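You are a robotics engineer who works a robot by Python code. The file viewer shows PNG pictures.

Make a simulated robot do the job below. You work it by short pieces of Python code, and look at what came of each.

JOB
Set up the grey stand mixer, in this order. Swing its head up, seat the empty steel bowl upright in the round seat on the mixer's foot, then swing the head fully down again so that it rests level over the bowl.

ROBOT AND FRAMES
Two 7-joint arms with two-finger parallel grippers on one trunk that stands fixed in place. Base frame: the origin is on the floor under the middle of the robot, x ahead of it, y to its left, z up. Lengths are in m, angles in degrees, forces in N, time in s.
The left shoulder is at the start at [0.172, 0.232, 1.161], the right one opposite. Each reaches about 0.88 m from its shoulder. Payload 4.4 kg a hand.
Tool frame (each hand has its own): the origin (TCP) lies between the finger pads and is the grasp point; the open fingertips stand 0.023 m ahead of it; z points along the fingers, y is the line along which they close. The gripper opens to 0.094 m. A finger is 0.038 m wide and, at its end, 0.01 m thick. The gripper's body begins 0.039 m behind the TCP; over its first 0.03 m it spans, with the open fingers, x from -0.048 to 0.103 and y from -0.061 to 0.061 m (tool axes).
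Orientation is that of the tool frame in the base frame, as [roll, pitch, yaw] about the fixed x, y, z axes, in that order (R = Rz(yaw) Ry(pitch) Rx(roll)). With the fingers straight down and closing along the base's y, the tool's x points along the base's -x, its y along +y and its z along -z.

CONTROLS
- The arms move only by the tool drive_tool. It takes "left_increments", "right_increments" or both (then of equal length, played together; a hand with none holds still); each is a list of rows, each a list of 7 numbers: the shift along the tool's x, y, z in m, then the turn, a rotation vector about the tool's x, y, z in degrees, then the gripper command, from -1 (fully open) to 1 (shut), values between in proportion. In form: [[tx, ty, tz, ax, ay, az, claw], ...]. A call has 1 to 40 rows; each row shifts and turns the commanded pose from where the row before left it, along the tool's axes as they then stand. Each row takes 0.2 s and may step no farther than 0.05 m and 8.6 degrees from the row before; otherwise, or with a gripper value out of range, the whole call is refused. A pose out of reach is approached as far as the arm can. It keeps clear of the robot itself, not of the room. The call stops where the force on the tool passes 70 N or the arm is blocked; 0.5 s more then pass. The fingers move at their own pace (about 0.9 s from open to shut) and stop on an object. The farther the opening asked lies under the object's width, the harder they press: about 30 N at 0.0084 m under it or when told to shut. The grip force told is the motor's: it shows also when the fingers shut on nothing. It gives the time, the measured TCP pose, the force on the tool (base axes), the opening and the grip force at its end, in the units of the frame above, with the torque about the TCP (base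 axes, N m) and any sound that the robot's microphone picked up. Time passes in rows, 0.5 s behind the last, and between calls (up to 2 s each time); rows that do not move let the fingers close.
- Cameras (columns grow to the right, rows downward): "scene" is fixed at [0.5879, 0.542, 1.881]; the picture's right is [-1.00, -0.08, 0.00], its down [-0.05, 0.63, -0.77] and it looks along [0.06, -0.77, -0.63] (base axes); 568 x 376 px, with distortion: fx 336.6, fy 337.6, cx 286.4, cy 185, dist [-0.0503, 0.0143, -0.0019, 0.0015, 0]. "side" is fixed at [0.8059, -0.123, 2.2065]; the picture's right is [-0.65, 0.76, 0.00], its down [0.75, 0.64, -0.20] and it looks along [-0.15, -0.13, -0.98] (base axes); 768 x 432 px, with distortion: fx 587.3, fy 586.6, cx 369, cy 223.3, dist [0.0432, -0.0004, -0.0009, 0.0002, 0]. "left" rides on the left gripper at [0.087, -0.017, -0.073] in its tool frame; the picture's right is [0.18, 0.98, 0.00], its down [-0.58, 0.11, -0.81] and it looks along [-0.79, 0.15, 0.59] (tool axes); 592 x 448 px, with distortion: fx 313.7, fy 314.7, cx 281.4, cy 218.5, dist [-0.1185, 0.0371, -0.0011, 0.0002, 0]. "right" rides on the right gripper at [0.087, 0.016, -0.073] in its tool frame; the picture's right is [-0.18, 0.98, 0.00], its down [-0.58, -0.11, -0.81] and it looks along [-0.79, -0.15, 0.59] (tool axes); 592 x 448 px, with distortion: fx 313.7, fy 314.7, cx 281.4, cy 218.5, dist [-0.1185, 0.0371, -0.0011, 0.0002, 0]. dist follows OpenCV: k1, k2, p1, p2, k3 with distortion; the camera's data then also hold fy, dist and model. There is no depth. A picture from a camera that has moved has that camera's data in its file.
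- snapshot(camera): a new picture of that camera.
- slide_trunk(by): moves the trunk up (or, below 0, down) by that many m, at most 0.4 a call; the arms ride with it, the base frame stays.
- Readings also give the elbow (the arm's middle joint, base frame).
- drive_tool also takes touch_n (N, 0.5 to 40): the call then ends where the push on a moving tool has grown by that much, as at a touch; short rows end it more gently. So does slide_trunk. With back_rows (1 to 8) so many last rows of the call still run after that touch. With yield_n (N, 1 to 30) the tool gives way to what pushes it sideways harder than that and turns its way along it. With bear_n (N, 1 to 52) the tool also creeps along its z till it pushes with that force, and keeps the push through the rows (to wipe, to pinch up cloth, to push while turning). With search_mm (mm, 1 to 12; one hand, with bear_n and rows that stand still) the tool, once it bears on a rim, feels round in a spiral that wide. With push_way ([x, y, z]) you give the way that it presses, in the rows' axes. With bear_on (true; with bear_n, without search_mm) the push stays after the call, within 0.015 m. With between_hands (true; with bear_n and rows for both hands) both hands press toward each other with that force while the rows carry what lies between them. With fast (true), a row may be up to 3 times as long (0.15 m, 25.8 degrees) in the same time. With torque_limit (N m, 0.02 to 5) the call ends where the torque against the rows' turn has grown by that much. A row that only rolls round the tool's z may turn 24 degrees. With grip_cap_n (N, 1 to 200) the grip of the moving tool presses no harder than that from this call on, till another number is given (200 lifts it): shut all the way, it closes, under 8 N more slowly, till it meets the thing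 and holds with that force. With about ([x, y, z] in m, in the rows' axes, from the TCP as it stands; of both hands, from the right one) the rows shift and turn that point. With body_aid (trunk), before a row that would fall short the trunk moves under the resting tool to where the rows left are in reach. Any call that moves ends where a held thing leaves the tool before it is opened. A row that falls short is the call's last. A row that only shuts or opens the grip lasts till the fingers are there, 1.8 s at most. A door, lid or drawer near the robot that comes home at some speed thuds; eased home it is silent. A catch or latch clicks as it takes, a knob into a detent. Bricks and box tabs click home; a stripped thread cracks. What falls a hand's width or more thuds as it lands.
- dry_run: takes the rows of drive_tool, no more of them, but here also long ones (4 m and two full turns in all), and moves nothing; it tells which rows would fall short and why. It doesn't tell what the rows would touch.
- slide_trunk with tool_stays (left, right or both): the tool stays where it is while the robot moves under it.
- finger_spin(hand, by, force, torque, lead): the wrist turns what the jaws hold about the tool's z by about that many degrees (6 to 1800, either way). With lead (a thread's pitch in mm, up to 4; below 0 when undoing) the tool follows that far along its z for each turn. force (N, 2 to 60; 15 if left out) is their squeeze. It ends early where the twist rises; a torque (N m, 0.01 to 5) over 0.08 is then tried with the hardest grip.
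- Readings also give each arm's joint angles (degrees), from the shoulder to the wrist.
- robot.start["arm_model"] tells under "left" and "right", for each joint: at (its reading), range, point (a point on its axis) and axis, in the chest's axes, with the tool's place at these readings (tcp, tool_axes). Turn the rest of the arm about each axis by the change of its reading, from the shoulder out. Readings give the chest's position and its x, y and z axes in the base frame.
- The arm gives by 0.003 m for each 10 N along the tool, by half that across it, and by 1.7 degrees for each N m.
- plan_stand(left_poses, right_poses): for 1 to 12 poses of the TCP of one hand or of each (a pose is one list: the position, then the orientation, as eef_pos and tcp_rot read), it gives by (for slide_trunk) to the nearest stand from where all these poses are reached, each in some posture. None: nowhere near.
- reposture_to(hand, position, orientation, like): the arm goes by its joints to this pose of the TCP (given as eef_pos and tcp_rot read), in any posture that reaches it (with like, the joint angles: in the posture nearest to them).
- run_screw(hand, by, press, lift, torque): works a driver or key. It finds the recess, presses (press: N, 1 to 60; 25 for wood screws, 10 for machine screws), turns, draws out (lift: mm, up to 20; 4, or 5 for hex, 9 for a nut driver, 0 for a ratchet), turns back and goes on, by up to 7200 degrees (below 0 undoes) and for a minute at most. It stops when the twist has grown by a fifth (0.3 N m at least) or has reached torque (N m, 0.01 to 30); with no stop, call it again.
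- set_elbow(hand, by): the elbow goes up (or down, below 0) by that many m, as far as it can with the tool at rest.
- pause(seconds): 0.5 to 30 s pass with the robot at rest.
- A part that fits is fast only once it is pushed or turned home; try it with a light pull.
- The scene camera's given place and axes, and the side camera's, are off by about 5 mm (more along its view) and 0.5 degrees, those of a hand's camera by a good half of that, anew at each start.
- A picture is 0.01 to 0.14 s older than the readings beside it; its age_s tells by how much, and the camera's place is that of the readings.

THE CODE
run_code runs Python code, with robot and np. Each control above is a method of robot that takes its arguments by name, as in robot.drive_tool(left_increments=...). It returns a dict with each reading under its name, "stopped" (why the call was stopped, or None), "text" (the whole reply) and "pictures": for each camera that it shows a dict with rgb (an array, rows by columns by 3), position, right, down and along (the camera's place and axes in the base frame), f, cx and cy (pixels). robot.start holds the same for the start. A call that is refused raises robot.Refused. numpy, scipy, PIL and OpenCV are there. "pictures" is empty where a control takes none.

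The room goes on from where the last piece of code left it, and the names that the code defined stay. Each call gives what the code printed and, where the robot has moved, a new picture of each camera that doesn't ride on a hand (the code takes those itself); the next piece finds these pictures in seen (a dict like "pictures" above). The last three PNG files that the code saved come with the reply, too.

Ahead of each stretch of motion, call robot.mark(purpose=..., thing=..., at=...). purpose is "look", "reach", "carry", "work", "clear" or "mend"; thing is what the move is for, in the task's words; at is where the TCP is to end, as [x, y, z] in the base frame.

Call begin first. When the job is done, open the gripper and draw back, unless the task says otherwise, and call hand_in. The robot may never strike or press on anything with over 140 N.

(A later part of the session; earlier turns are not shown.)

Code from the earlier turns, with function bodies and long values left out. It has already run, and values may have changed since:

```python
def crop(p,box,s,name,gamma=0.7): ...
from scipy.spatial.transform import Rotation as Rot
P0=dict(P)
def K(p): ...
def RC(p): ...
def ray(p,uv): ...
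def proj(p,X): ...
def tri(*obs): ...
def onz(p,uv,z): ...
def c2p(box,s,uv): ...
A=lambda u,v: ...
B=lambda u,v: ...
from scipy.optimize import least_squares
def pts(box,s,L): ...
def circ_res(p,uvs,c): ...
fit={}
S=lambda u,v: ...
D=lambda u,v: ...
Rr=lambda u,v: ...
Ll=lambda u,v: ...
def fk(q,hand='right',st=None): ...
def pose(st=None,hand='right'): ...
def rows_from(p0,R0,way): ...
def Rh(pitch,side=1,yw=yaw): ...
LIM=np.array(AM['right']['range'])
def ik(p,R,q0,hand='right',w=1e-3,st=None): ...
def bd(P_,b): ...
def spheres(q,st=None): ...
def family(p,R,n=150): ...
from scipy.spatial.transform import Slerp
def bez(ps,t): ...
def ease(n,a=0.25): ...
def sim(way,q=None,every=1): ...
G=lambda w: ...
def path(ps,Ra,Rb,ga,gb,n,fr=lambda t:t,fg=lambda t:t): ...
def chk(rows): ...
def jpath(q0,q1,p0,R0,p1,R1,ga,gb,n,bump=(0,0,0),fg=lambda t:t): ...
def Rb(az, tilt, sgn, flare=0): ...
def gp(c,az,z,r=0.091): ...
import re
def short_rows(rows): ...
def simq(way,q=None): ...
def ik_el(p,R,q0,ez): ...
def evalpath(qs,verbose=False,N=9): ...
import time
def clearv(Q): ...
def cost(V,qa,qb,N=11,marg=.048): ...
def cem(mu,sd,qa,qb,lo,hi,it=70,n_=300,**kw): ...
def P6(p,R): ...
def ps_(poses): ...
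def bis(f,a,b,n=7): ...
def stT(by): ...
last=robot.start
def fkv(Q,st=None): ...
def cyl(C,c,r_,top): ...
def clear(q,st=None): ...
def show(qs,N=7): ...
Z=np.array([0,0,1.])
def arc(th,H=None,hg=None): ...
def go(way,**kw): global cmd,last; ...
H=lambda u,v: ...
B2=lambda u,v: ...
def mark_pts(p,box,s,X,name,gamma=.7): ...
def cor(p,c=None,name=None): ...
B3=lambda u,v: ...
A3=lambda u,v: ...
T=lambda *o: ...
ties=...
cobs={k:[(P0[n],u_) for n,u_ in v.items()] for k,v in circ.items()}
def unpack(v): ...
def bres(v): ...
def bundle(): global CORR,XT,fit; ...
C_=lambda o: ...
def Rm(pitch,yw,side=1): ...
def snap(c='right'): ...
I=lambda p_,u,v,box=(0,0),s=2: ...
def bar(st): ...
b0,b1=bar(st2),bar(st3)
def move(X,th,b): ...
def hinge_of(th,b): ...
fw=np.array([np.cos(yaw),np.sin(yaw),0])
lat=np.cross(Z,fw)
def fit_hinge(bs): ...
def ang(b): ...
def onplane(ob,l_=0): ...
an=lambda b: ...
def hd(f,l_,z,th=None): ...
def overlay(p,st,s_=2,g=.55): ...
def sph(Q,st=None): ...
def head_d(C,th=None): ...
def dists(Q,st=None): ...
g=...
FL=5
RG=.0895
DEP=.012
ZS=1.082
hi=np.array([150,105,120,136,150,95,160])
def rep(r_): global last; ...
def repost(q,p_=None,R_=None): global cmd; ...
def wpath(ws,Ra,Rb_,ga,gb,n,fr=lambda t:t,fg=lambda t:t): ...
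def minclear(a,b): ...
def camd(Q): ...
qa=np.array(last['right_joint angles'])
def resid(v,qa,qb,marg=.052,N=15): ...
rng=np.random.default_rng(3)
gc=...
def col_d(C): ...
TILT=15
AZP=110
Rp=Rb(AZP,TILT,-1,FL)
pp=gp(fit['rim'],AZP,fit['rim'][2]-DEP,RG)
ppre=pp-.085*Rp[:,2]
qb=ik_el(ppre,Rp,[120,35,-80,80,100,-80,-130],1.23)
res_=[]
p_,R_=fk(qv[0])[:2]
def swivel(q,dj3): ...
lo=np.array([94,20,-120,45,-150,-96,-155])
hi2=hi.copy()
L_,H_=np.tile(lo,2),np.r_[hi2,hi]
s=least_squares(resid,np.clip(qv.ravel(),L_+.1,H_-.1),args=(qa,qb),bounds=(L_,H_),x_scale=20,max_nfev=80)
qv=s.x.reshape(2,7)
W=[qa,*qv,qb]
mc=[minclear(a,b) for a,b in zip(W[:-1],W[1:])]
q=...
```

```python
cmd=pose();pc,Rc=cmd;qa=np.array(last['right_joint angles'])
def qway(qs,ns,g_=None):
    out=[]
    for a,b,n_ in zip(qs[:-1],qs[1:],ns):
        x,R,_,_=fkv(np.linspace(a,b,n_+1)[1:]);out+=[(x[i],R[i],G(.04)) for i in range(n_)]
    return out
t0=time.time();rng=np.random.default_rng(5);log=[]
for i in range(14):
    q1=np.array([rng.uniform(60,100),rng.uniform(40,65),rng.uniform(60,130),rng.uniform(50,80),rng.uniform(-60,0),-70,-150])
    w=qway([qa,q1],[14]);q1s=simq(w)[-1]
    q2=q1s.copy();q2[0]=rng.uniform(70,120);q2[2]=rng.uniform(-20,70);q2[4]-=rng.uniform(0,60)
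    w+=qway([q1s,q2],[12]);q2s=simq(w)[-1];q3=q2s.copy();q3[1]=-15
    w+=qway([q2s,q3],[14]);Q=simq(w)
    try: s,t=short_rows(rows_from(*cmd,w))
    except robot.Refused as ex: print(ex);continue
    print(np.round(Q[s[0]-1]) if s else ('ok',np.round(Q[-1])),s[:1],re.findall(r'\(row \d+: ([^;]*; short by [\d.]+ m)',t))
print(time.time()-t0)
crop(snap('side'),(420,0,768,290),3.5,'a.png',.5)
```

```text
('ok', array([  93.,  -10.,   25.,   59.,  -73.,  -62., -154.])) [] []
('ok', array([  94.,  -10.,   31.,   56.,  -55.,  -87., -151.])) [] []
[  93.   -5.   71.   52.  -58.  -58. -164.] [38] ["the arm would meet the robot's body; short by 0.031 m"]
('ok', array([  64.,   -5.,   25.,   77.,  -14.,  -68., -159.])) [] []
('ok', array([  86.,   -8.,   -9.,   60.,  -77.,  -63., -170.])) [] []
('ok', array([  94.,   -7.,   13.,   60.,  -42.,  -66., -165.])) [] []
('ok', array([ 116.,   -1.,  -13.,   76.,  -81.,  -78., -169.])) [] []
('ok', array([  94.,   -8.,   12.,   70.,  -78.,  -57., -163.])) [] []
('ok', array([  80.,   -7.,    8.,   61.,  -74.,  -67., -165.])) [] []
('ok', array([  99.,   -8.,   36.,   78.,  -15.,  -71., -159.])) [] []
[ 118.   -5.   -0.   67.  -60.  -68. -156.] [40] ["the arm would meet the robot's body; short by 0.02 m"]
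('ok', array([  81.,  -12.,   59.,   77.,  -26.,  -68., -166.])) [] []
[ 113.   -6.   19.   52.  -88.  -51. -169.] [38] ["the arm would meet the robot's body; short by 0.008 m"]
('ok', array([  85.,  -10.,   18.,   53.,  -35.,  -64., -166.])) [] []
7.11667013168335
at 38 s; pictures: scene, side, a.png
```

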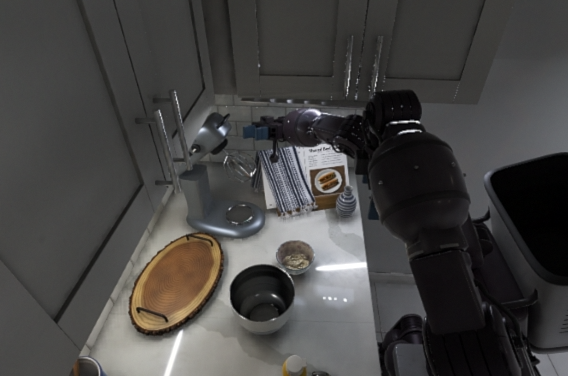

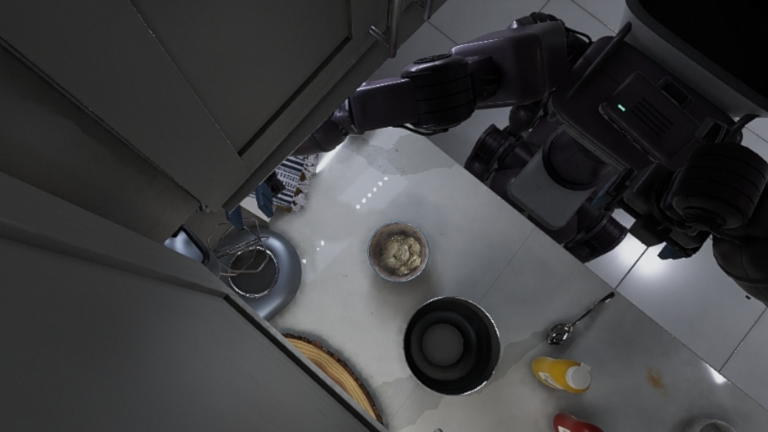

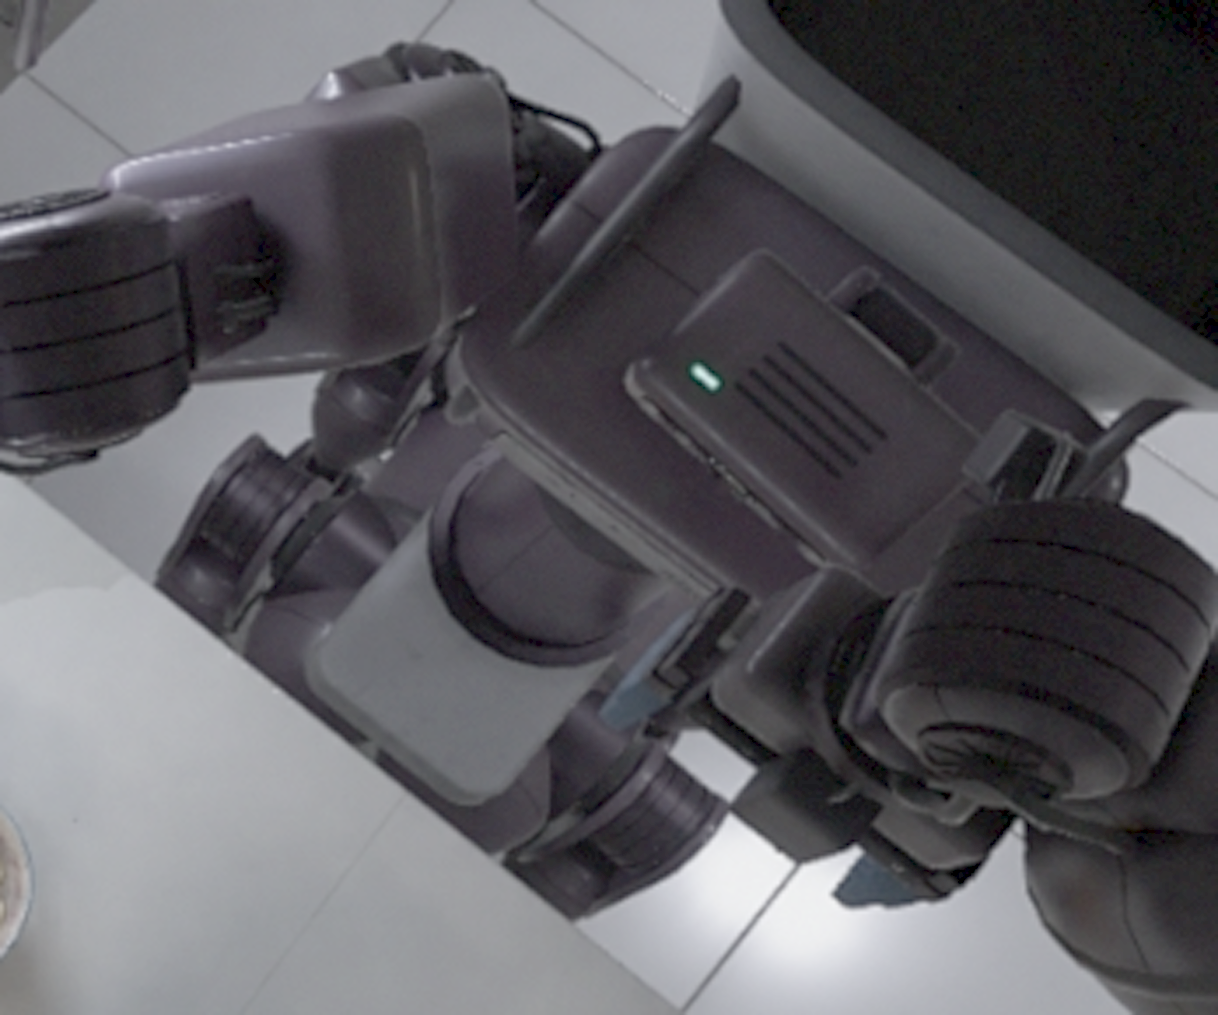

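```python
def resid2(v,qa,qb,marg=.055,N=11):
    W=np.vstack([qa,v.reshape(-1,7),qb]);ts=np.linspace(0,1,N)
    Q=W[:-1,None]+(W[1:]-W[:-1])[:,None]*ts[:,None];sh_=Q.shape[:2]
    d,x,R=dists(Q.reshape(-1,7));x=x.reshape(*sh_,3);R=R.reshape(*sh_,9)
    return np.r_[np.diff(x,axis=1).ravel(),.1*np.diff(R,axis=1).ravel(),5*np.maximum(0,marg-np.array(list(d.values()))[:,3:]).ravel(),1.5e-4*np.diff(W,axis=0).ravel(),10*np.maximum(0,.118-camd(Q.reshape(-1,7)))]
qb=ik_el(ppre,Rp,qb,1.14);print(qb)
lo3=np.array([[135,12,110,50,35,-114.1,-155],[94,6,50,50,55,-114.1,-155],[94,8,-15,50,60,-114.1,-155]]).ravel()
hi3=np.array([[160,40,145,120,80,-113.9,-90],[112,40,80,120,115,-113.9,-90],[110,45,15,120,120,-113.9,-90]]).ravel()
v=np.array([145,18,120,90,40,-114,-130,100,12,60,90,80,-114,-140,95,22,0,75,100,-114,-140.])
s=least_squares(resid2,v,args=(qa,qb),bounds=(lo3,hi3),x_scale=20,max_nfev=100);qv=s.x.reshape(-1,7);print(s.cost);show([qa,*qv,qb],4)
w=qway([qa,*qv,qb],[11,10,11,8]);sim(w,every=2);chk(rows_from(*cmd,w))
```

```text
[ 109.189    25.4105  -49.702    89.8226   70.316  -111.4917 -120.8458]
0.023469285251048175
-- 0.049
[ 154.   36.  142.   80.  -46. -113.  -98.] [ 0.77 -0.39  1.33] [ 0.46 -0.27  1.39] [ 0.68 -0.52  1.28] ('light', 0.019)
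[ 148.   28.  133.   92.  -19. -113.  -95.] [ 0.75 -0.44  1.3 ] [ 0.49 -0.23  1.36] [ 0.64 -0.52  1.23] ('whisk', 0.05)
[ 141.   20.  123.  104.    8. -114.  -93.] [ 0.7  -0.47  1.3 ] [ 0.51 -0.19  1.32] [ 0.58 -0.52  1.2 ] ('whisk', 0.078)
[ 135.   12.  114.  116.   35. -114.  -90.] [ 0.62 -0.47  1.32] [ 0.53 -0.16  1.27] [ 0.52 -0.5   1.2 ] ('light', 0.097)
-- 0.048
[ 135.   12.  114.  116.   35. -114.  -90.] [ 0.62 -0.47  1.32] [ 0.53 -0.16  1.27] [ 0.52 -0.5   1.2 ] ('light', 0.097)
[ 121.   17.   99.  106.   53. -114. -108.] [ 0.62 -0.48  1.35] [ 0.55 -0.21  1.2 ] [ 0.54 -0.55  1.23] ('rcab', 0.059)
[ 108.   21.   83.   95.   70. -114. -126.] [ 0.64 -0.46  1.35] [ 0.56 -0.26  1.12] [ 0.58 -0.57  1.26] ('rcab', 0.057)
[  94.   25.   68.   85.   88. -114. -144.] [ 0.67 -0.43  1.31] [ 0.54 -0.3   1.05] [ 0.63 -0.57  1.25] ('small', 0.053)
-- 0.048
[  94.   25.   68.   85.   88. -114. -144.] [ 0.67 -0.43  1.31] [ 0.54 -0.3   1.05] [ 0.63 -0.57  1.25] ('small', 0.053)
[  96.   25.   46.   78.   96. -114. -148.] [ 0.7  -0.3   1.34] [ 0.54 -0.29  1.07] [ 0.71 -0.46  1.32] ('light', 0.049)
[  97.   25.   23.   71.  104. -114. -151.] [ 0.71 -0.17  1.33] [ 0.55 -0.28  1.08] [ 0.76 -0.33  1.35] ('light', 0.054)
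[  99.   25.    1.   64.  112. -114. -154.] [ 0.72 -0.07  1.27] [ 0.55 -0.26  1.09] [ 0.8  -0.2   1.32] ('small', 0.053)
-- 0.029
[  99.   25.    1.   64.  112. -114. -154.] [ 0.72 -0.07  1.27] [ 0.55 -0.26  1.09] [ 0.8  -0.2   1.32] ('small', 0.053)
[ 102.   25.  -16.   72.   98. -113. -143.] [0.69 0.01 1.23] [ 0.55 -0.25  1.11] [ 0.74 -0.09  1.35] ('small', 0.066)
[ 106.   25.  -33.   81.   84. -112. -132.] [0.67 0.07 1.18] [ 0.56 -0.23  1.12] [0.68 0.02 1.33] ('small', 0.078)
[ 109.   25.  -50.   90.   70. -111. -121.] [0.65 0.09 1.12] [ 0.56 -0.22  1.14] [0.61 0.09 1.28] ('mustard', 0.06)
L 0.9438406253321192
0 [ 0.7678 -0.4014  1.316 ] [ 155.   36.  143.   83.  -43. -111. -100.] 0.0 [ 0.4636 -0.2763  1.395 ] ('rh', 0.019)
2 [ 0.7584 -0.427   1.3012] [ 155.   37.  143.   89.  -37. -108. -106.] 0.0 [ 0.4594 -0.28    1.3993] ('rh', 0.014)
4 [ 0.7381 -0.4509  1.2951] [ 157.   38.  143.   96.  -31. -107. -113.] 0.0 [ 0.4522 -0.283   1.4069] ('rh', 0.006)
6 [ 0.7075 -0.4682  1.2979] [ 159.   38.  143.  102.  -24. -109. -121.] 0.0 [ 0.4424 -0.2836  1.4173] ('rh', -0.002)
8 [ 0.6683 -0.4746  1.3085] [ 162.   38.  141.  109.  -17. -115. -129.] 0.0 [ 0.4306 -0.2804  1.4296] ('rh', -0.008)
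10 [ 0.6225 -0.467   1.3239] [ 170.   43.  144.  113.  -21. -115. -147.] 0.025 [ 0.3874 -0.3067  1.4597] ('rh', -0.029)
12 [ 0.6195 -0.4819  1.3447] [ 170.   49.  145.  103.  -31. -115. -169.] 0.0409 [ 0.3809 -0.3441  1.4526] ('light', -0.048)
14 [ 0.6228 -0.4808  1.3573] [ 169.   42.  136.   99.  -29. -115. -172.] 0.0727 [ 0.3879 -0.3075  1.4593] ('rh', -0.044)
16 [ 0.6336 -0.4683  1.3575] [ 155.   30.  126.   90.   -8. -115. -172.] 0.1171 [ 0.4616 -0.2445  1.401 ] ('rcab', -0.003)
18 [ 0.6504 -0.4496  1.3422] [ 103.   22.   78.   91.   76. -115. -134.] 0.0 [ 0.5515 -0.2728  1.096 ] ('small', 0.061)
20 [ 0.6702 -0.43    1.3103] [  95.   25.   69.   85.   87. -115. -144.] 0.0 [ 0.5398 -0.3013  1.0526] ('small', 0.053)
22 [ 0.6884 -0.3594  1.3333] [  95.   25.   57.   81.   91. -115. -146.] 0.0 [ 0.543  -0.2942  1.0615] ('small', 0.055)
24 [ 0.7014 -0.2874  1.3418] [  96.   25.   45.   77.   95. -115. -148.] 0.0 [ 0.5457 -0.2864  1.0693] ('light', 0.048)
26 [ 0.7098 -0.2172  1.3363] [  97.   24.   33.   73.  100. -115. -150.] 0.0 [ 0.5479 -0.2782  1.0757] ('light', 0.051)
28 [ 0.7143 -0.1519  1.3178] [  98.   24.   21.   69.  104. -115. -151.] 0.0 [ 0.5496 -0.2698  1.0809] ('small', 0.054)
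30 [ 0.7158 -0.0942  1.2878] [  98.   24.    9.   66.  108. -115. -153.] 0.0 [ 0.5508 -0.2615  1.0847] ('small', 0.053)
32 [ 0.7062 -0.0351  1.257 ] [ 100.   24.   -3.   67.  105. -115. -150.] 0.0 [ 0.5525 -0.2504  1.0925] ('small', 0.056)
34 [0.6878 0.0203 1.2243] [ 102.   24.  -15.   73.   94. -115. -142.] 0.0 [ 0.5541 -0.2371  1.1036] ('small', 0.062)
36 [0.6716 0.0599 1.185 ] [ 104.   23.  -28.   80.   83. -115. -134.] 0.0 [ 0.5548 -0.2257  1.1123] ('small', 0.068)
38 [0.6577 0.0851 1.1436] [ 106.   23.  -40.   86.   72. -115. -126.] 0.0 [ 0.5549 -0.2167  1.1188] ('small', 0.071)
39 [0.6515 0.093  1.123 ] [ 107.   23.  -46.   90.   66. -115. -122.] 0.0 [ 0.5549 -0.2132  1.1213] ('mustard', 0.06)
40 max step 0.039 11.6 right hand would fall short: row 11, 12, 13, 14, 15, 16, 17, 18, 19, 20, 21, 22, 23, 24, 25, 26, 27, 28, 29, 30, 31, 32, 33, 34, 35, 36, 37, 38, 39, 40 (row 11: joint 1, 3, 6 at its end (1 is at the shoulder); short by 0.024 m and 6.0 degrees; another posture of the arm reaches the last pose; with body_aid the robot looks for a place from which the rows are in reach)
at 38 s; pictures: scene, side
```

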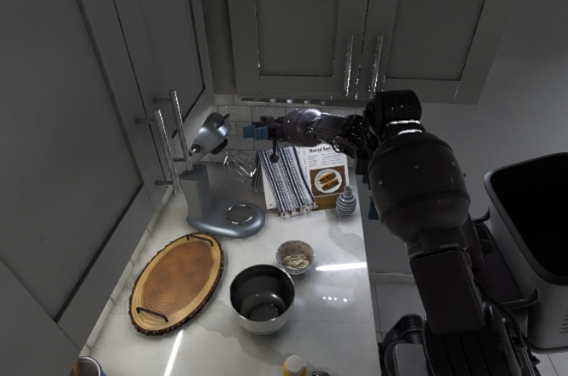

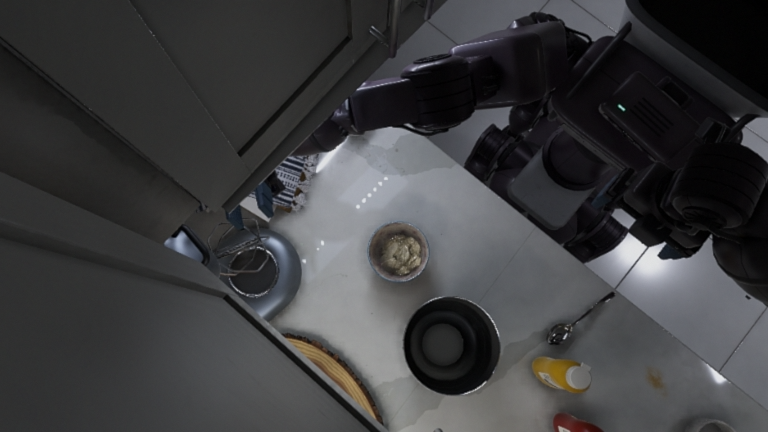

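```python
def swing(q,zend=1.10,step=6):
    p_,R_=fk(q)[:2];Q=[np.array(q,float)]
    for i in range(60):
        x,Rx,ps,ax=fk(Q[-1])
        if ps[3][2]<zend:break
        n_=np.linalg.svd(np.vstack([np.cross(ax,x-ps).T,ax.T]))[2][-1];n_=n_/-n_[2]
        qn=Q[-1]+step*n_
        x,Rx,ps,ax=fk(qn);qn=qn+np.degrees(np.linalg.pinv(np.vstack([np.cross(ax,x-ps).T,ax.T]))@np.r_[p_-x,Rot.from_matrix(R_@Rx.T).as_rotvec()]);Q.append(qn)
    return np.array(Q)
def poseA(v): return pc+v[:3],Rot.from_rotvec(v[3:]).as_matrix()@Rc
def rA(v):
    p_,R_=poseA(v);Q=simq([poseA(v*t)+(0,) for t in (.25,.5,.75,1)],qa);S_=swing(Q[-1]);d=np.array(list(dists(Q)[0].values())).min(0)
    return np.r_[v[:3],.06*v[3:],10*np.maximum(0,np.array([.024,.028,.032,.036])-d),.05*max(0,17.5-S_[:,1].min()),.05*max(0,-108-S_[:,5].min()),20*max(0,.117-camd(S_).min()),.05*max(0,-166-S_[:,6].min())]
s=least_squares(rA,np.r_[0.02,-.05,-.02,(Rot.from_euler('z',-20,degrees=True)*Rot.from_rotvec(-Rc[:,2])).as_rotvec()],x_scale=[.01]*3+[.1]*3,diff_step=1e-2,max_nfev=40)
pA,RA=poseA(s.x);print(s.x,s.fun,pA)
n_=int(np.degrees(np.linalg.norm(s.x[3:]))/6.5)+1
wA=path([pc,pA],Rc,RA,G(.04),G(.04),n_);q=sim(wA);chk(rows_from(*cmd,wA))
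for q in swing(q): print(np.round(q),fk(q)[2][3],camd(q),clear(q))
```

```text
[ 0.0159 -0.0471  0.0015 -0.6428 -0.4701 -0.5618] [ 0.0159 -0.0471  0.0015 -0.0386 -0.0282 -0.0337  0.0256  0.01    0.
  0.0097  0.0111  0.0079  0.      0.    ] [ 0.7845 -0.4369  1.3281]
0 [ 0.7694 -0.3922  1.3267] [ 154.   35.  141.   80.  -46. -112. -100.] 0.0 [ 0.4651 -0.2723  1.3938] ('light', 0.019)
1 [ 0.7712 -0.3974  1.3268] [ 154.   35.  139.   80.  -45. -111. -104.] 0.0 [ 0.4669 -0.2678  1.3923] ('light', 0.02)
2 [ 0.7733 -0.4038  1.3271] [ 153.   33.  137.   81.  -44. -109. -110.] 0.0 [ 0.4692 -0.2622  1.3902] ('light', 0.022)
3 [ 0.7755 -0.4101  1.3273] [ 153.   32.  134.   81.  -42. -108. -115.] 0.0 [ 0.4716 -0.2564  1.3878] ('light', 0.025)
4 [ 0.7776 -0.4165  1.3275] [ 152.   31.  132.   82.  -40. -106. -121.] 0.0 [ 0.4742 -0.2506  1.385 ] ('light', 0.029)
5 [ 0.7798 -0.4229  1.3277] [ 152.   30.  131.   83.  -38. -105. -127.] 0.0 [ 0.477  -0.2447  1.3818] ('light', 0.033)
6 [ 0.7819 -0.4293  1.3279] [ 151.   29.  129.   83.  -36. -103. -132.] 0.0 [ 0.4799 -0.2389  1.3781] ('head', 0.036)
7 [ 0.7837 -0.4345  1.3281] [ 150.   28.  128.   84.  -34. -101. -137.] 0.0 [ 0.4825 -0.2342  1.3746] ('head', 0.035)
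8 [ 0.7845 -0.4369  1.3281] [ 150.   28.  127.   84.  -33. -101. -139.] 0.0 [ 0.4837 -0.2321  1.3728] ('head', 0.035)
9 max step 0.007 7.6 every row is in reach
[ 150.   28.  127.   84.  -33. -101. -139.] [ 0.4837 -0.2321  1.3728] [0.163] ('head', 0.035)
[ 145.   25.  121.   84.  -26. -104. -133.] [ 0.5    -0.218   1.3471] [0.1578] ('head', 0.035)
[ 141.   22.  115.   85.  -18. -106. -128.] [ 0.5144 -0.2082  1.3195] [0.1527] ('head', 0.035)
[ 136.   20.  109.   85.  -11. -107. -122.] [ 0.5268 -0.2024  1.2907] [0.1477] ('head', 0.035)
[ 131.   19.  103.   85.   -4. -108. -116.] [ 0.537  -0.2006  1.2613] [0.1429] ('head', 0.035)
[ 126.   18.   97.   85.    4. -108. -110.] [ 0.5451 -0.2025  1.2316] [0.1385] ('head', 0.035)
[ 121.   17.   91.   85.   11. -107. -104.] [ 0.551  -0.208   1.2021] [0.1345] ('head', 0.035)
[ 117.   17.   85.   85.   18. -106.  -99.] [ 0.5547 -0.217   1.1732] [0.1309] ('head', 0.035)
[ 112.   18.   79.   85.   25. -104.  -93.] [ 0.5562 -0.2293  1.1452] [0.1279] ('head', 0.035)
[ 107.   19.   73.   85.   32. -101.  -88.] [ 0.5553 -0.245   1.1184] [0.1255] ('head', 0.035)
[102.  21.  67.  85.  38. -98. -83.] [ 0.552  -0.2639  1.0934] [0.1238] ('head', 0.035)
at 38 s; pictures: scene, side
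```

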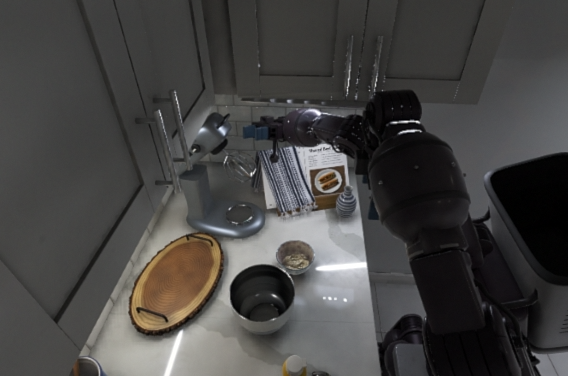

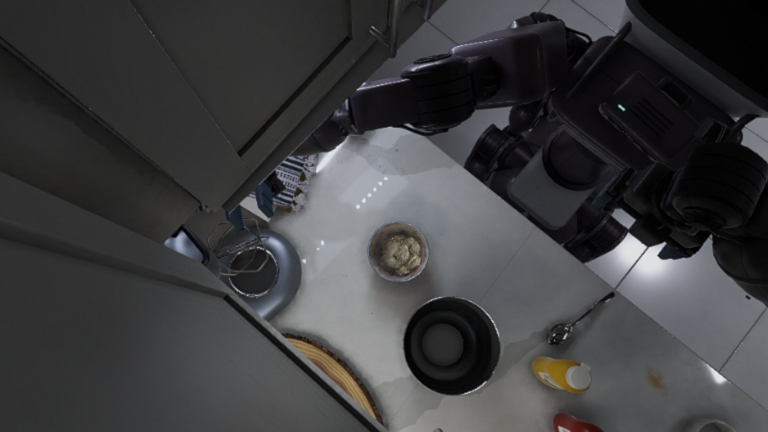

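```python
go(wA)
if not last['stopped']: rep(robot.set_elbow(hand='right',by=float(1.10-last['right_elbow'][2])))
```

```text
time: 40.7
right_eef_pos: [0.7835, -0.4367, 1.327]
right_tcp_rot: [-71.0, 54.2, -40.2]
right_force: [-1.1, 0.3, -0.2]
right_wrist_torque: [-0.01, 0.0, 0.02]
right_grip_width: 0.0402
right_finger_force: 0.0
right_joint angles: [150.8, 28.1, 127.1, 84.4, -33.6, -100.9, -138.9]
right_elbow: [0.4808, -0.2308, 1.3729]
right joints allow a turn about the tool's z of: [320.0, -110.0]
trunk travel left (down, up): [-0.141, 0.247]
chest position: [0.1333, -0.0007, 1.1308]
chest axes: [[0.9167, 0.0, -0.3997], [0.0, 1.0, 0.0001], [0.3997, -0.0001, 0.9167]]
time: 43.1
right_eef_pos: [0.7843, -0.4353, 1.3282]
right_tcp_rot: [-71.0, 54.3, -40.1]
right_force: [-0.9, -0.5, -0.8]
right_wrist_torque: [-0.02, 0.0, 0.02]
right_grip_width: 0.0402
right_finger_force: 0.1
right_joint angles: [104.0, 20.5, 69.4, 84.5, 35.7, -99.6, -85.0]
right_elbow: [0.5564, -0.2554, 1.1027]
trunk travel left (down, up): [-0.141, 0.247]
chest position: [0.1304, 0.0008, 1.1346]
chest axes: [[0.9199, -0.0001, -0.3921], [0.0, 1.0, -0.0003], [0.3921, 0.0002, 0.9199]]
at 43 s; pictures: scene, side
```

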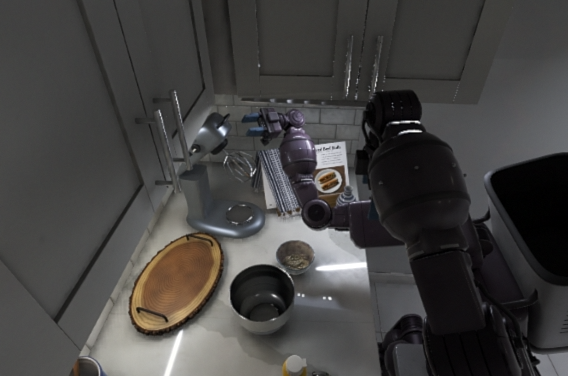

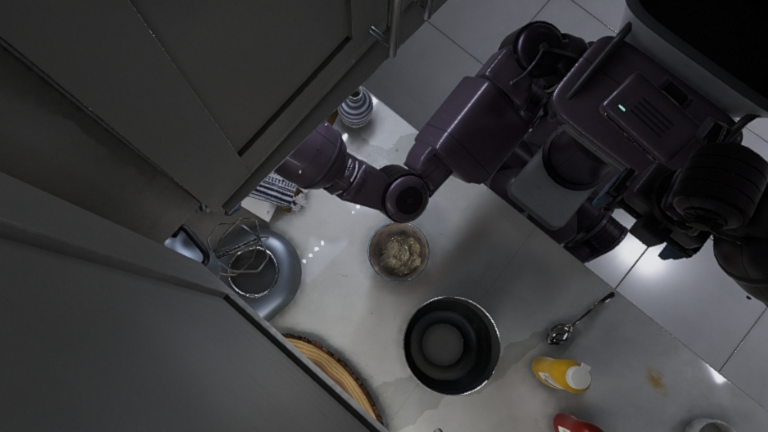

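```python
qa=np.array(last['right_joint angles']);cmd=pose();pc,Rc=cmd
qb=ik_el(ppre,Rp,qb,1.13);print(qb)
lo3=np.array([[95,10,35,50,55,-114.1,-155],[95,10,-10,50,60,-114.1,-155]]).ravel()
hi3=np.array([[112,40,60,120,115,-113.9,-95],[110,45,15,120,120,-113.9,-95]]).ravel()
v=np.array([98,20,50,85,65,-114,-105,97,22,0,75,85,-114,-120.])
s=least_squares(resid2,v,args=(qa,qb),bounds=(lo3,hi3),x_scale=20,max_nfev=100);qv=s.x.reshape(-1,7);print(s.cost,np.round(qv))
from scipy.interpolate import PchipInterpolator
def spline_way(W,pa,Ra,pb,Rb_,ga,gb,n):
    W=np.array(W);x=fkv(W)[0];t=np.r_[0,np.cumsum(np.linalg.norm(np.diff(x,axis=0),axis=1)+.03)];t/=t[-1]
    ts=np.clip(ease(n,.15),0,1);X,R,_,_=fkv(PchipInterpolator(t,W)(np.r_[0,ts]))
    r0=Rot.from_matrix(Ra@R[0].T).as_rotvec();r1=Rot.from_matrix(Rb_@R[-1].T).as_rotvec()
    return [(X[i+1]+(pa-X[0])*(1-t)+(pb-X[-1])*t,Rot.from_rotvec(r0*(1-t)+r1*t).as_matrix()@R[i+1],float(ga+(gb-ga)*t)) for i,t in enumerate(ts)]
w=spline_way([qa,*qv,qb],pc,Rc,ppre,Rp,G(.04),G(.04),28)
wd=path([ppre,pp],Rp,Rp,G(.04),G(.03),7)
sim(w+wd,every=2);chk(rows_from(*cmd,w+wd))
LIM[5,0]=-108;Q=simq(w+wd);LIM[5,0]=-115;d=dists(Q)[0];print({k:round(v.min(),3) for k,v in d.items() if v.min()<.06},camd(Q).min())
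```

```text
[ 107.6179   24.1634  -47.4179   89.577    67.9524 -113.2934 -121.951 ]
0.01747409548718367 [[  95.   24.   57.   82.   91. -114. -106.]
 [ 100.   20.    2.   63.  107. -114. -108.]]
0 [ 0.7788 -0.4308  1.3304] [ 104.   20.   70.   84.   38. -101.  -87.] 0.0 [ 0.5518 -0.2552  1.1043] ('head', 0.042)
2 [ 0.7487 -0.4101  1.3361] [ 104.   20.   71.   84.   51. -109.  -97.] 0.0 [ 0.5519 -0.2551  1.1055] ('whisk', 0.064)
4 [ 0.7015 -0.3826  1.3335] [  99.   23.   65.   83.   78. -115. -103.] 0.0 [ 0.5459 -0.2774  1.0758] ('small', 0.052)
6 [ 0.6852 -0.3528  1.3356] [  96.   24.   57.   82.   91. -115. -106.] 0.0 [ 0.542  -0.2883  1.0627] ('small', 0.053)
8 [ 0.6912 -0.31    1.3403] [  96.   23.   50.   79.   96. -115. -107.] 0.0 [ 0.5434 -0.2816  1.0651] ('light', 0.047)
10 [ 0.7023 -0.2574  1.3388] [  96.   22.   42.   75.   99. -115. -107.] 0.0 [ 0.5453 -0.2706  1.0685] ('whisk', 0.044)
12 [ 0.7128 -0.1978  1.3307] [  97.   21.   34.   71.  102. -115. -107.] 0.0 [ 0.5471 -0.2569  1.0729] ('whisk', 0.043)
14 [ 0.7186 -0.1355  1.3163] [  98.   20.   25.   67.  104. -115. -107.] 0.0 [ 0.5485 -0.2423  1.0781] ('small', 0.051)
16 [ 0.7172 -0.0753  1.2962] [  99.   19.   15.   64.  105. -115. -108.] 0.0 [ 0.5494 -0.2289  1.0836] ('small', 0.052)
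18 [ 0.7081 -0.022   1.2718] [ 100.   19.    4.   63.  106. -115. -108.] 0.0 [ 0.55   -0.2185  1.0894] ('small', 0.055)
20 [0.6924 0.0254 1.2415] [ 102.   19.   -7.   65.  102. -115. -110.] 0.0 [ 0.5506 -0.212   1.0966] ('small', 0.058)
22 [0.6751 0.0641 1.2013] [ 103.   20.  -20.   72.   92. -115. -114.] 0.0 [ 0.5514 -0.209   1.1055] ('small', 0.063)
24 [0.6611 0.0865 1.1565] [ 105.   22.  -34.   81.   78. -115. -119.] 0.0 [ 0.5523 -0.2097  1.1146] ('small', 0.068)
26 [0.6533 0.0924 1.1288] [ 106.   23.  -43.   88.   68. -115. -122.] 0.0 [ 0.5528 -0.2121  1.12  ] ('mustard', 0.063)
28 [0.6532 0.093  1.117 ] [ 106.   23.  -46.   90.   66. -114. -123.] 0.0 [ 0.5528 -0.2138  1.1178] ('mustard', 0.057)
30 [0.6611 0.0933 1.0891] [ 104.   23.  -47.   89.   64. -112. -124.] 0.0 [ 0.5516 -0.2178  1.1024] ('bowl', 0.037)
32 [0.669  0.0936 1.0613] [ 102.   23.  -49.   89.   62. -110. -125.] 0.0 [ 0.5498 -0.221   1.0876] ('bowl', 0.009)
34 [0.6746 0.0938 1.0413] [ 100.   23.  -50.   88.   60. -108. -125.] 0.0 [ 0.5483 -0.2229  1.0774] ('bowl', 0.0)
35 max step 0.032 14.2 every row is in reach
{'rcab': np.float64(0.055), 'light': np.float64(0.046), 'small': np.float64(0.05), 'mustard': np.float64(0.033), 'head': np.float64(0.042), 'whisk': np.float64(0.038), 'bowl': np.float64(0.0)} 0.12515775288374473
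at 43 s; pictures: scene, side
```

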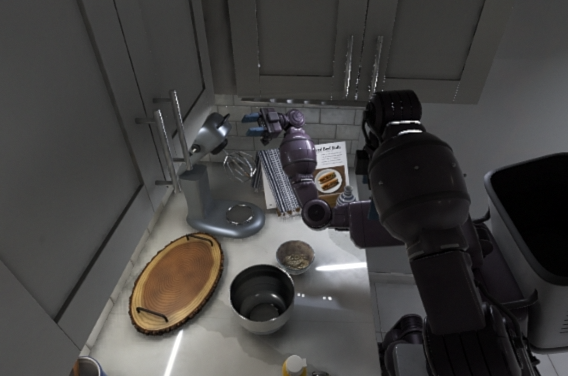

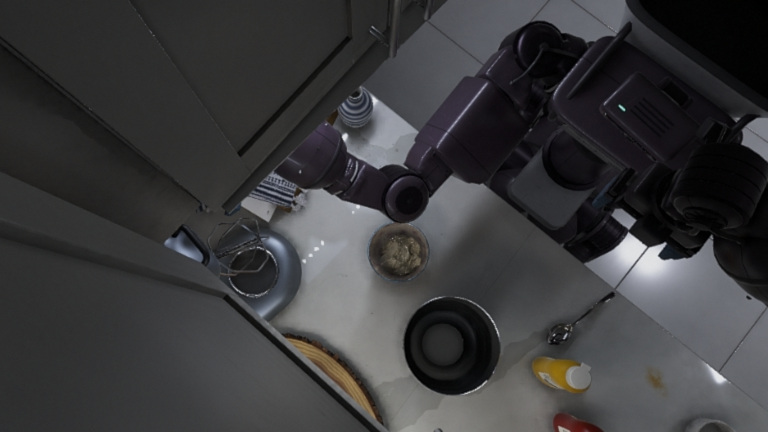

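```python
def resample(start,dense,dp=.035,dr=8.,a=.15):
    Pp=np.array([start[0]]+[x[0] for x in dense]);Rs=Rot.from_matrix([start[1]]+[x[1] for x in dense]);Gs=np.array([dense[0][2]]+[x[2] for x in dense])
    m=np.r_[0,np.cumsum(np.maximum(np.linalg.norm(np.diff(Pp,axis=0),axis=1)/dp,np.degrees((Rs[:-1].inv()*Rs[1:]).magnitude())/dr)+1e-9)]
    n_=max(1,int(np.ceil(m[-1])))
    while np.diff(np.r_[0,ease(n_,a)]).max()*m[-1]>1:n_+=1
    ts=np.clip(ease(n_,a),0,1)*m[-1];sl=Slerp(m,Rs)
    return [(np.array([np.interp(t,m,Pp[:,k]) for k in range(3)]),sl(t).as_matrix(),float(np.interp(t,m,Gs))) for t in ts]
w=resample(cmd,spline_way([qa,*qv,qb],pc,Rc,ppre,Rp,G(.04),G(.04),200))
rows=rows_from(*cmd,w);chk(rows);Q=simq(w);d=dists(Q)[0];print({k:round(v.min(),3) for k,v in d.items() if v.min()<.06})
if not short_rows(rows)[0]:
    go(w);h9=snap();st9=last;P9={k:snap(k) for k in ('scene','side','left')};crop(h9,(0,0,592,448),2,'a.png')
```

```text
32 max step 0.035 7.9 every row is in reach
{'rcab': np.float64(0.055), 'light': np.float64(0.047), 'small': np.float64(0.05), 'head': np.float64(0.039), 'whisk': np.float64(0.042)}
time: 50.1
right_eef_pos: [0.651, 0.0915, 1.1221]
right_tcp_rot: [175.0, -14.8, 21.3]
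right_force: [0.2, 0.4, 0.3]
right_wrist_torque: [0.0, -0.02, -0.02]
right_grip_width: 0.0402
right_finger_force: 0.0
right_joint angles: [118.4, 32.0, -64.3, 90.3, 82.5, -99.2, -117.8]
right_elbow: [0.5483, -0.2448, 1.206]
right joints allow a turn about the tool's z of: [290.0, -50.0]
trunk travel left (down, up): [-0.141, 0.247]
chest position: [0.1306, 0.0006, 1.1347]
chest axes: [[0.92, 0.0, -0.392], [0.0, 1.0, -0.0001], [0.392, 0.0001, 0.92]]
at 50 s; pictures: scene, side, a.png
```

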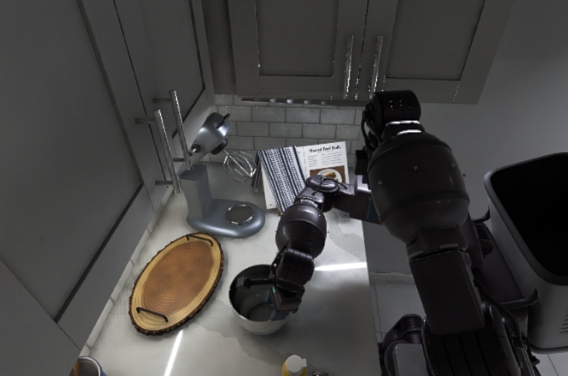

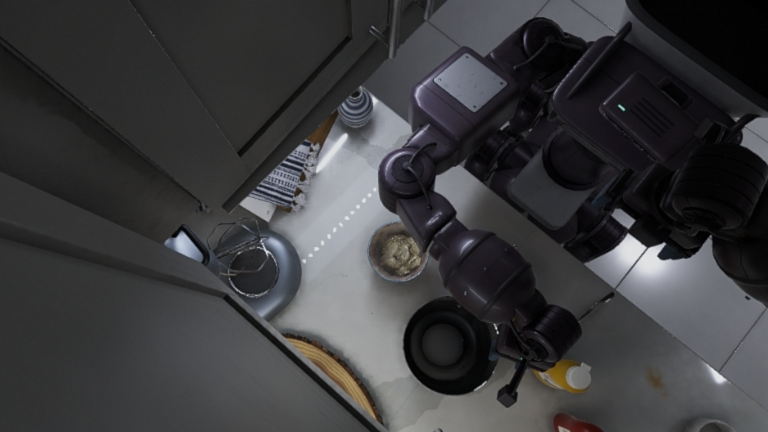

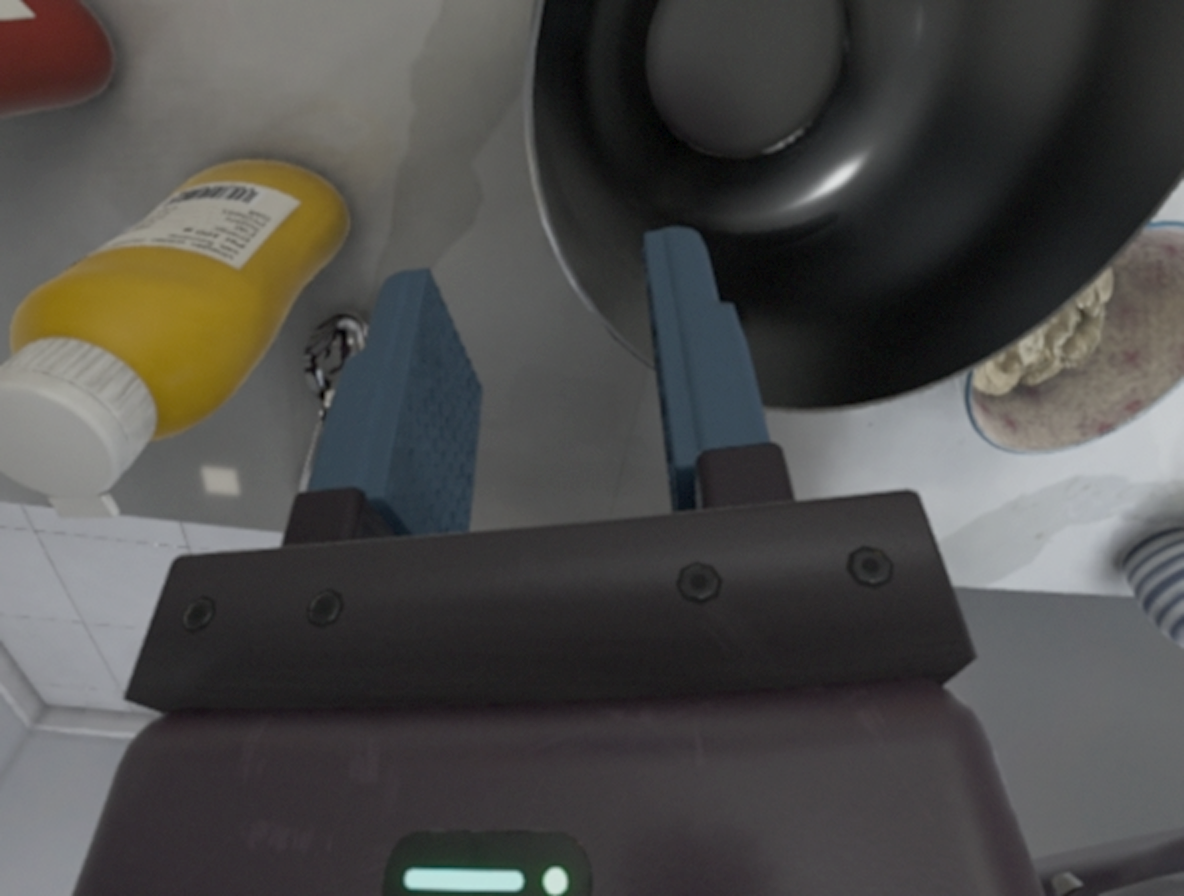

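```python
cobs['rim'].append((h9,pts((0,0),2,[(537,10),(528,100),(533,180),(560,260),(610,327),(650,363),(780,409),(860,406),(950,377),(1050,317),(1130,243),(1180,183)])))
cobs['bot'].append((h9,pts((0,0),2,[(658,8),(646,60),(658,112),(700,152),(750,157),(805,130),(838,75),(843,20)])))
ties['mustard']=(S(738,905),D(1160,755),(P0['left'],(372,88)))
bundle()
aa=np.linspace(0,2*np.pi,60)
def ring(c,r_=None,z=None): return np.c_[c[0]+(r_ or c[3])*np.cos(aa),c[1]+(r_ or c[3])*np.sin(aa),np.full(len(aa),z or c[2])]
def avg(c,n=6):
    ps=[snap(c) for _ in range(n)];p_=dict(ps[0]);p_['rgb']=np.mean([x['rgb'] for x in ps],0).astype(np.uint8);return p_
P9={k:avg(k) for k in ('scene','side','left')}
mark_pts(cor(P9['side']),(215,235,295,310),12,ring(fit['seat']),'a.png');mark_pts(cor(P9['scene']),(215,192,270,240),16,ring(fit['seat']),'b.png');mark_pts(cor(P9['left']),(0,50,160,210),6,ring(fit['seat'])[::3],'c.png')
```

```text
rms 0.5985225508129413
{'scene': array([-0.0043,  0.0011, -0.0031,  0.0014,  0.0015, -0.0012]), 'side': array([ 0.0024,  0.0014,  0.0022,  0.0025, -0.0044,  0.0045]), 'left': array([ 0.002 , -0.0006, -0.0024, -0.0002, -0.0014,  0.0021]), 'right': array([ 0.0021, -0.0002, -0.0028,  0.0011,  0.0006,  0.0016])}
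{'p1': array([ 0.7405, -0.3798,  1.5193]), 'light': array([ 0.8004, -0.3659,  1.4466]), 'vase': array([ 0.4314, -0.4736,  1.0419]), 'knob': array([ 0.891 , -0.3327,  1.1689]), 'root': array([ 0.7862, -0.3541,  1.1778]), 'wtop': array([ 0.8558, -0.3972,  1.0791]), 'wtip': array([ 0.8642, -0.4007,  0.955 ]), 't1': array([0.9923, 0.0605, 0.9414]), 't2': array([1.0871, 0.0436, 0.9571]), 'spot': array([ 0.7548, -0.1471,  0.9107]), 'bookc': array([ 0.7516, -0.4503,  0.9307]), 'led': array([ 0.6184, -0.3697,  1.1673]), 'farc': array([ 0.7552, -0.4117,  1.1775]), 'mustard': array([0.6011, 0.2181, 1.0966])}
{'rim': array([0.7058, 0.0106, 1.0515, 0.0927]), 'bot': array([0.7054, 0.0108, 0.9179, 0.0438]), 'seat': array([ 0.8571, -0.3971,  0.9469,  0.0536]), 'small': array([ 0.6225, -0.1884,  0.9765,  0.0647])}
at 50 s; pictures: a.png, b.png, c.png
```

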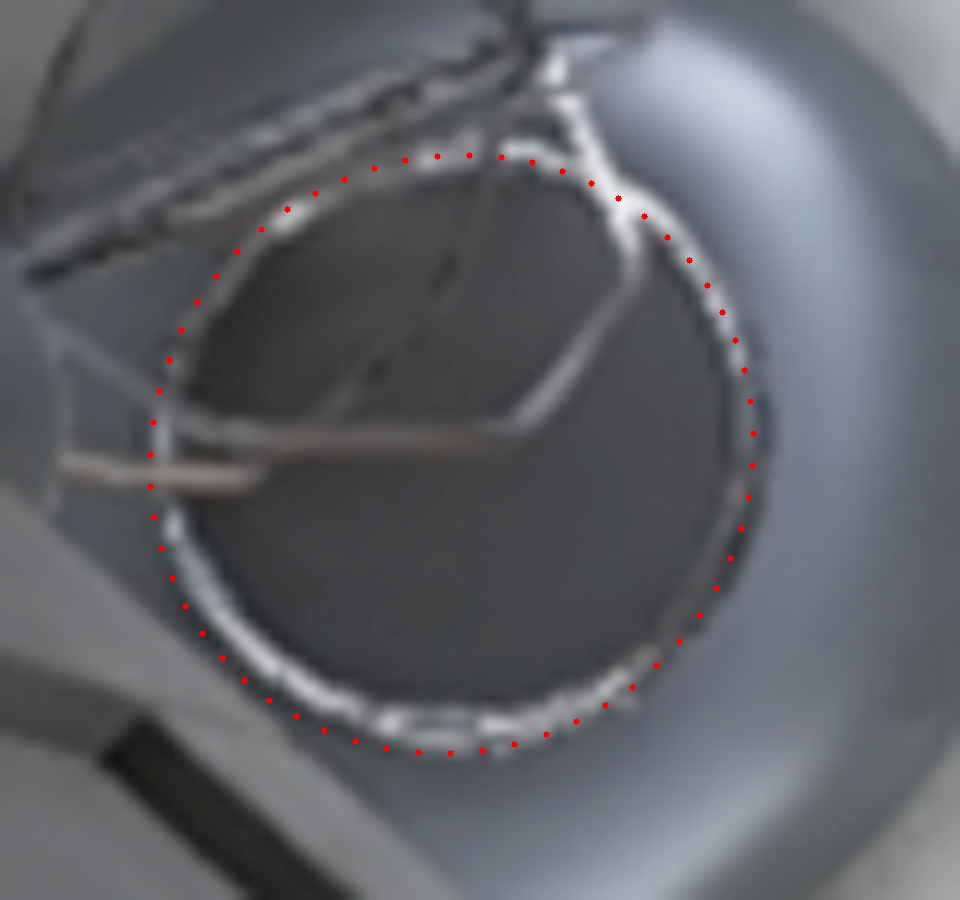

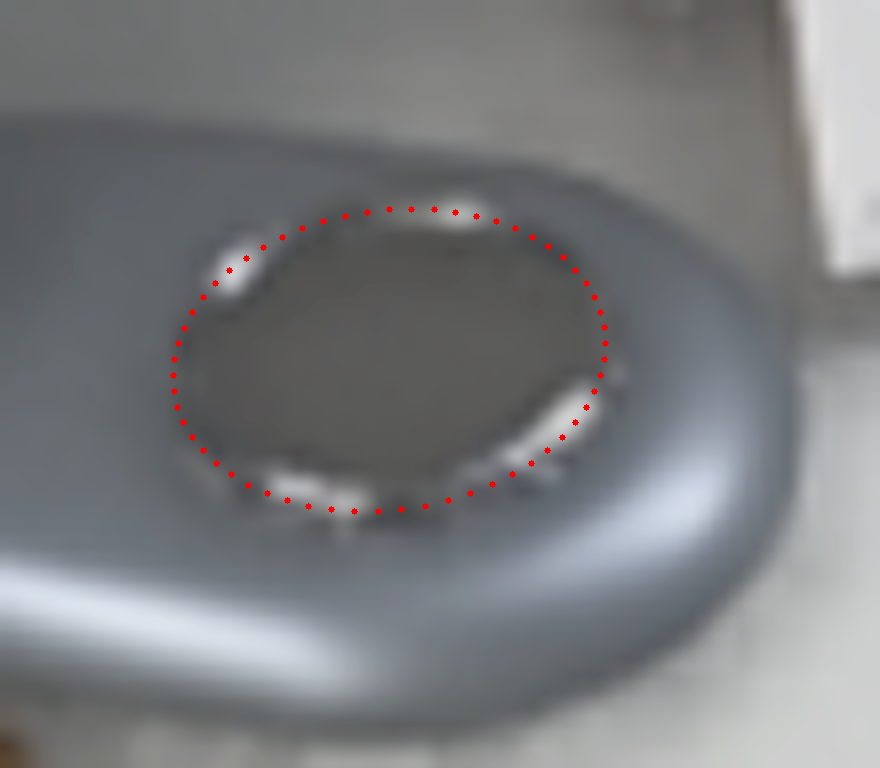

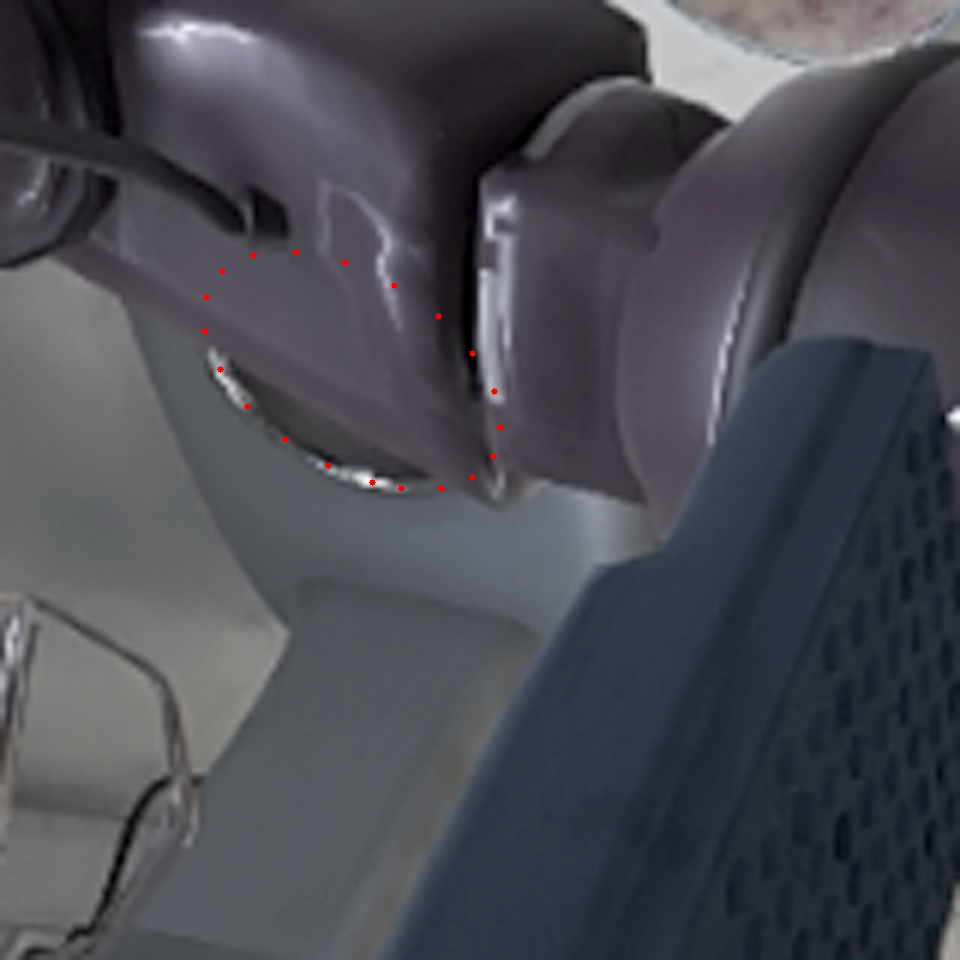

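```python
SEAT=onz(*I(P9['side'],457,445,(215,235),12),fit['seat'][2]);print(SEAT)
RG=.090;pp=gp(fit['rim'],AZP,fit['rim'][2]-DEP,RG)
wd=path([cmd[0],pp],Rp,Rp,G(.04),G(.024),8)+[(pp,Rp,1)]
go(wd,grip_cap_n=200);h10=snap();st10=last;crop(h10,(0,0,592,448),2,'a.png')
P10={k:snap(k) for k in ('scene','side','left')}
mark_pts(cor(P10['side']),(380,270,580,430),5,ring(fit['rim']),'b.png');mark_pts(cor(P10['scene']),(210,230,330,350),8,ring(fit['rim']),'c.png')
```

```text
[ 0.8556 -0.3972  0.9469]
time: 53.5
right_eef_pos: [0.6746, 0.0944, 1.0374]
right_tcp_rot: [175.7, -14.7, 21.1]
right_force: [0.1, -0.1, -0.8]
right_wrist_torque: [0.48, 0.19, 0.0]
right_grip_width: 0.0075
right_finger_force: 29.6
right_joint angles: [111.7, 30.2, -67.9, 88.6, 76.1, -92.8, -119.3]
right_elbow: [0.5553, -0.2462, 1.155]
right joints allow a turn about the tool's z of: [300.0, -50.0]
trunk travel left (down, up): [-0.141, 0.247]
chest position: [0.1326, 0.0, 1.1336]
chest axes: [[0.9197, 0.0, -0.3926], [0.0, 1.0, 0.0], [0.3926, 0.0, 0.9197]]
at 53 s; pictures: scene, side, a.png, b.png, c.png
```

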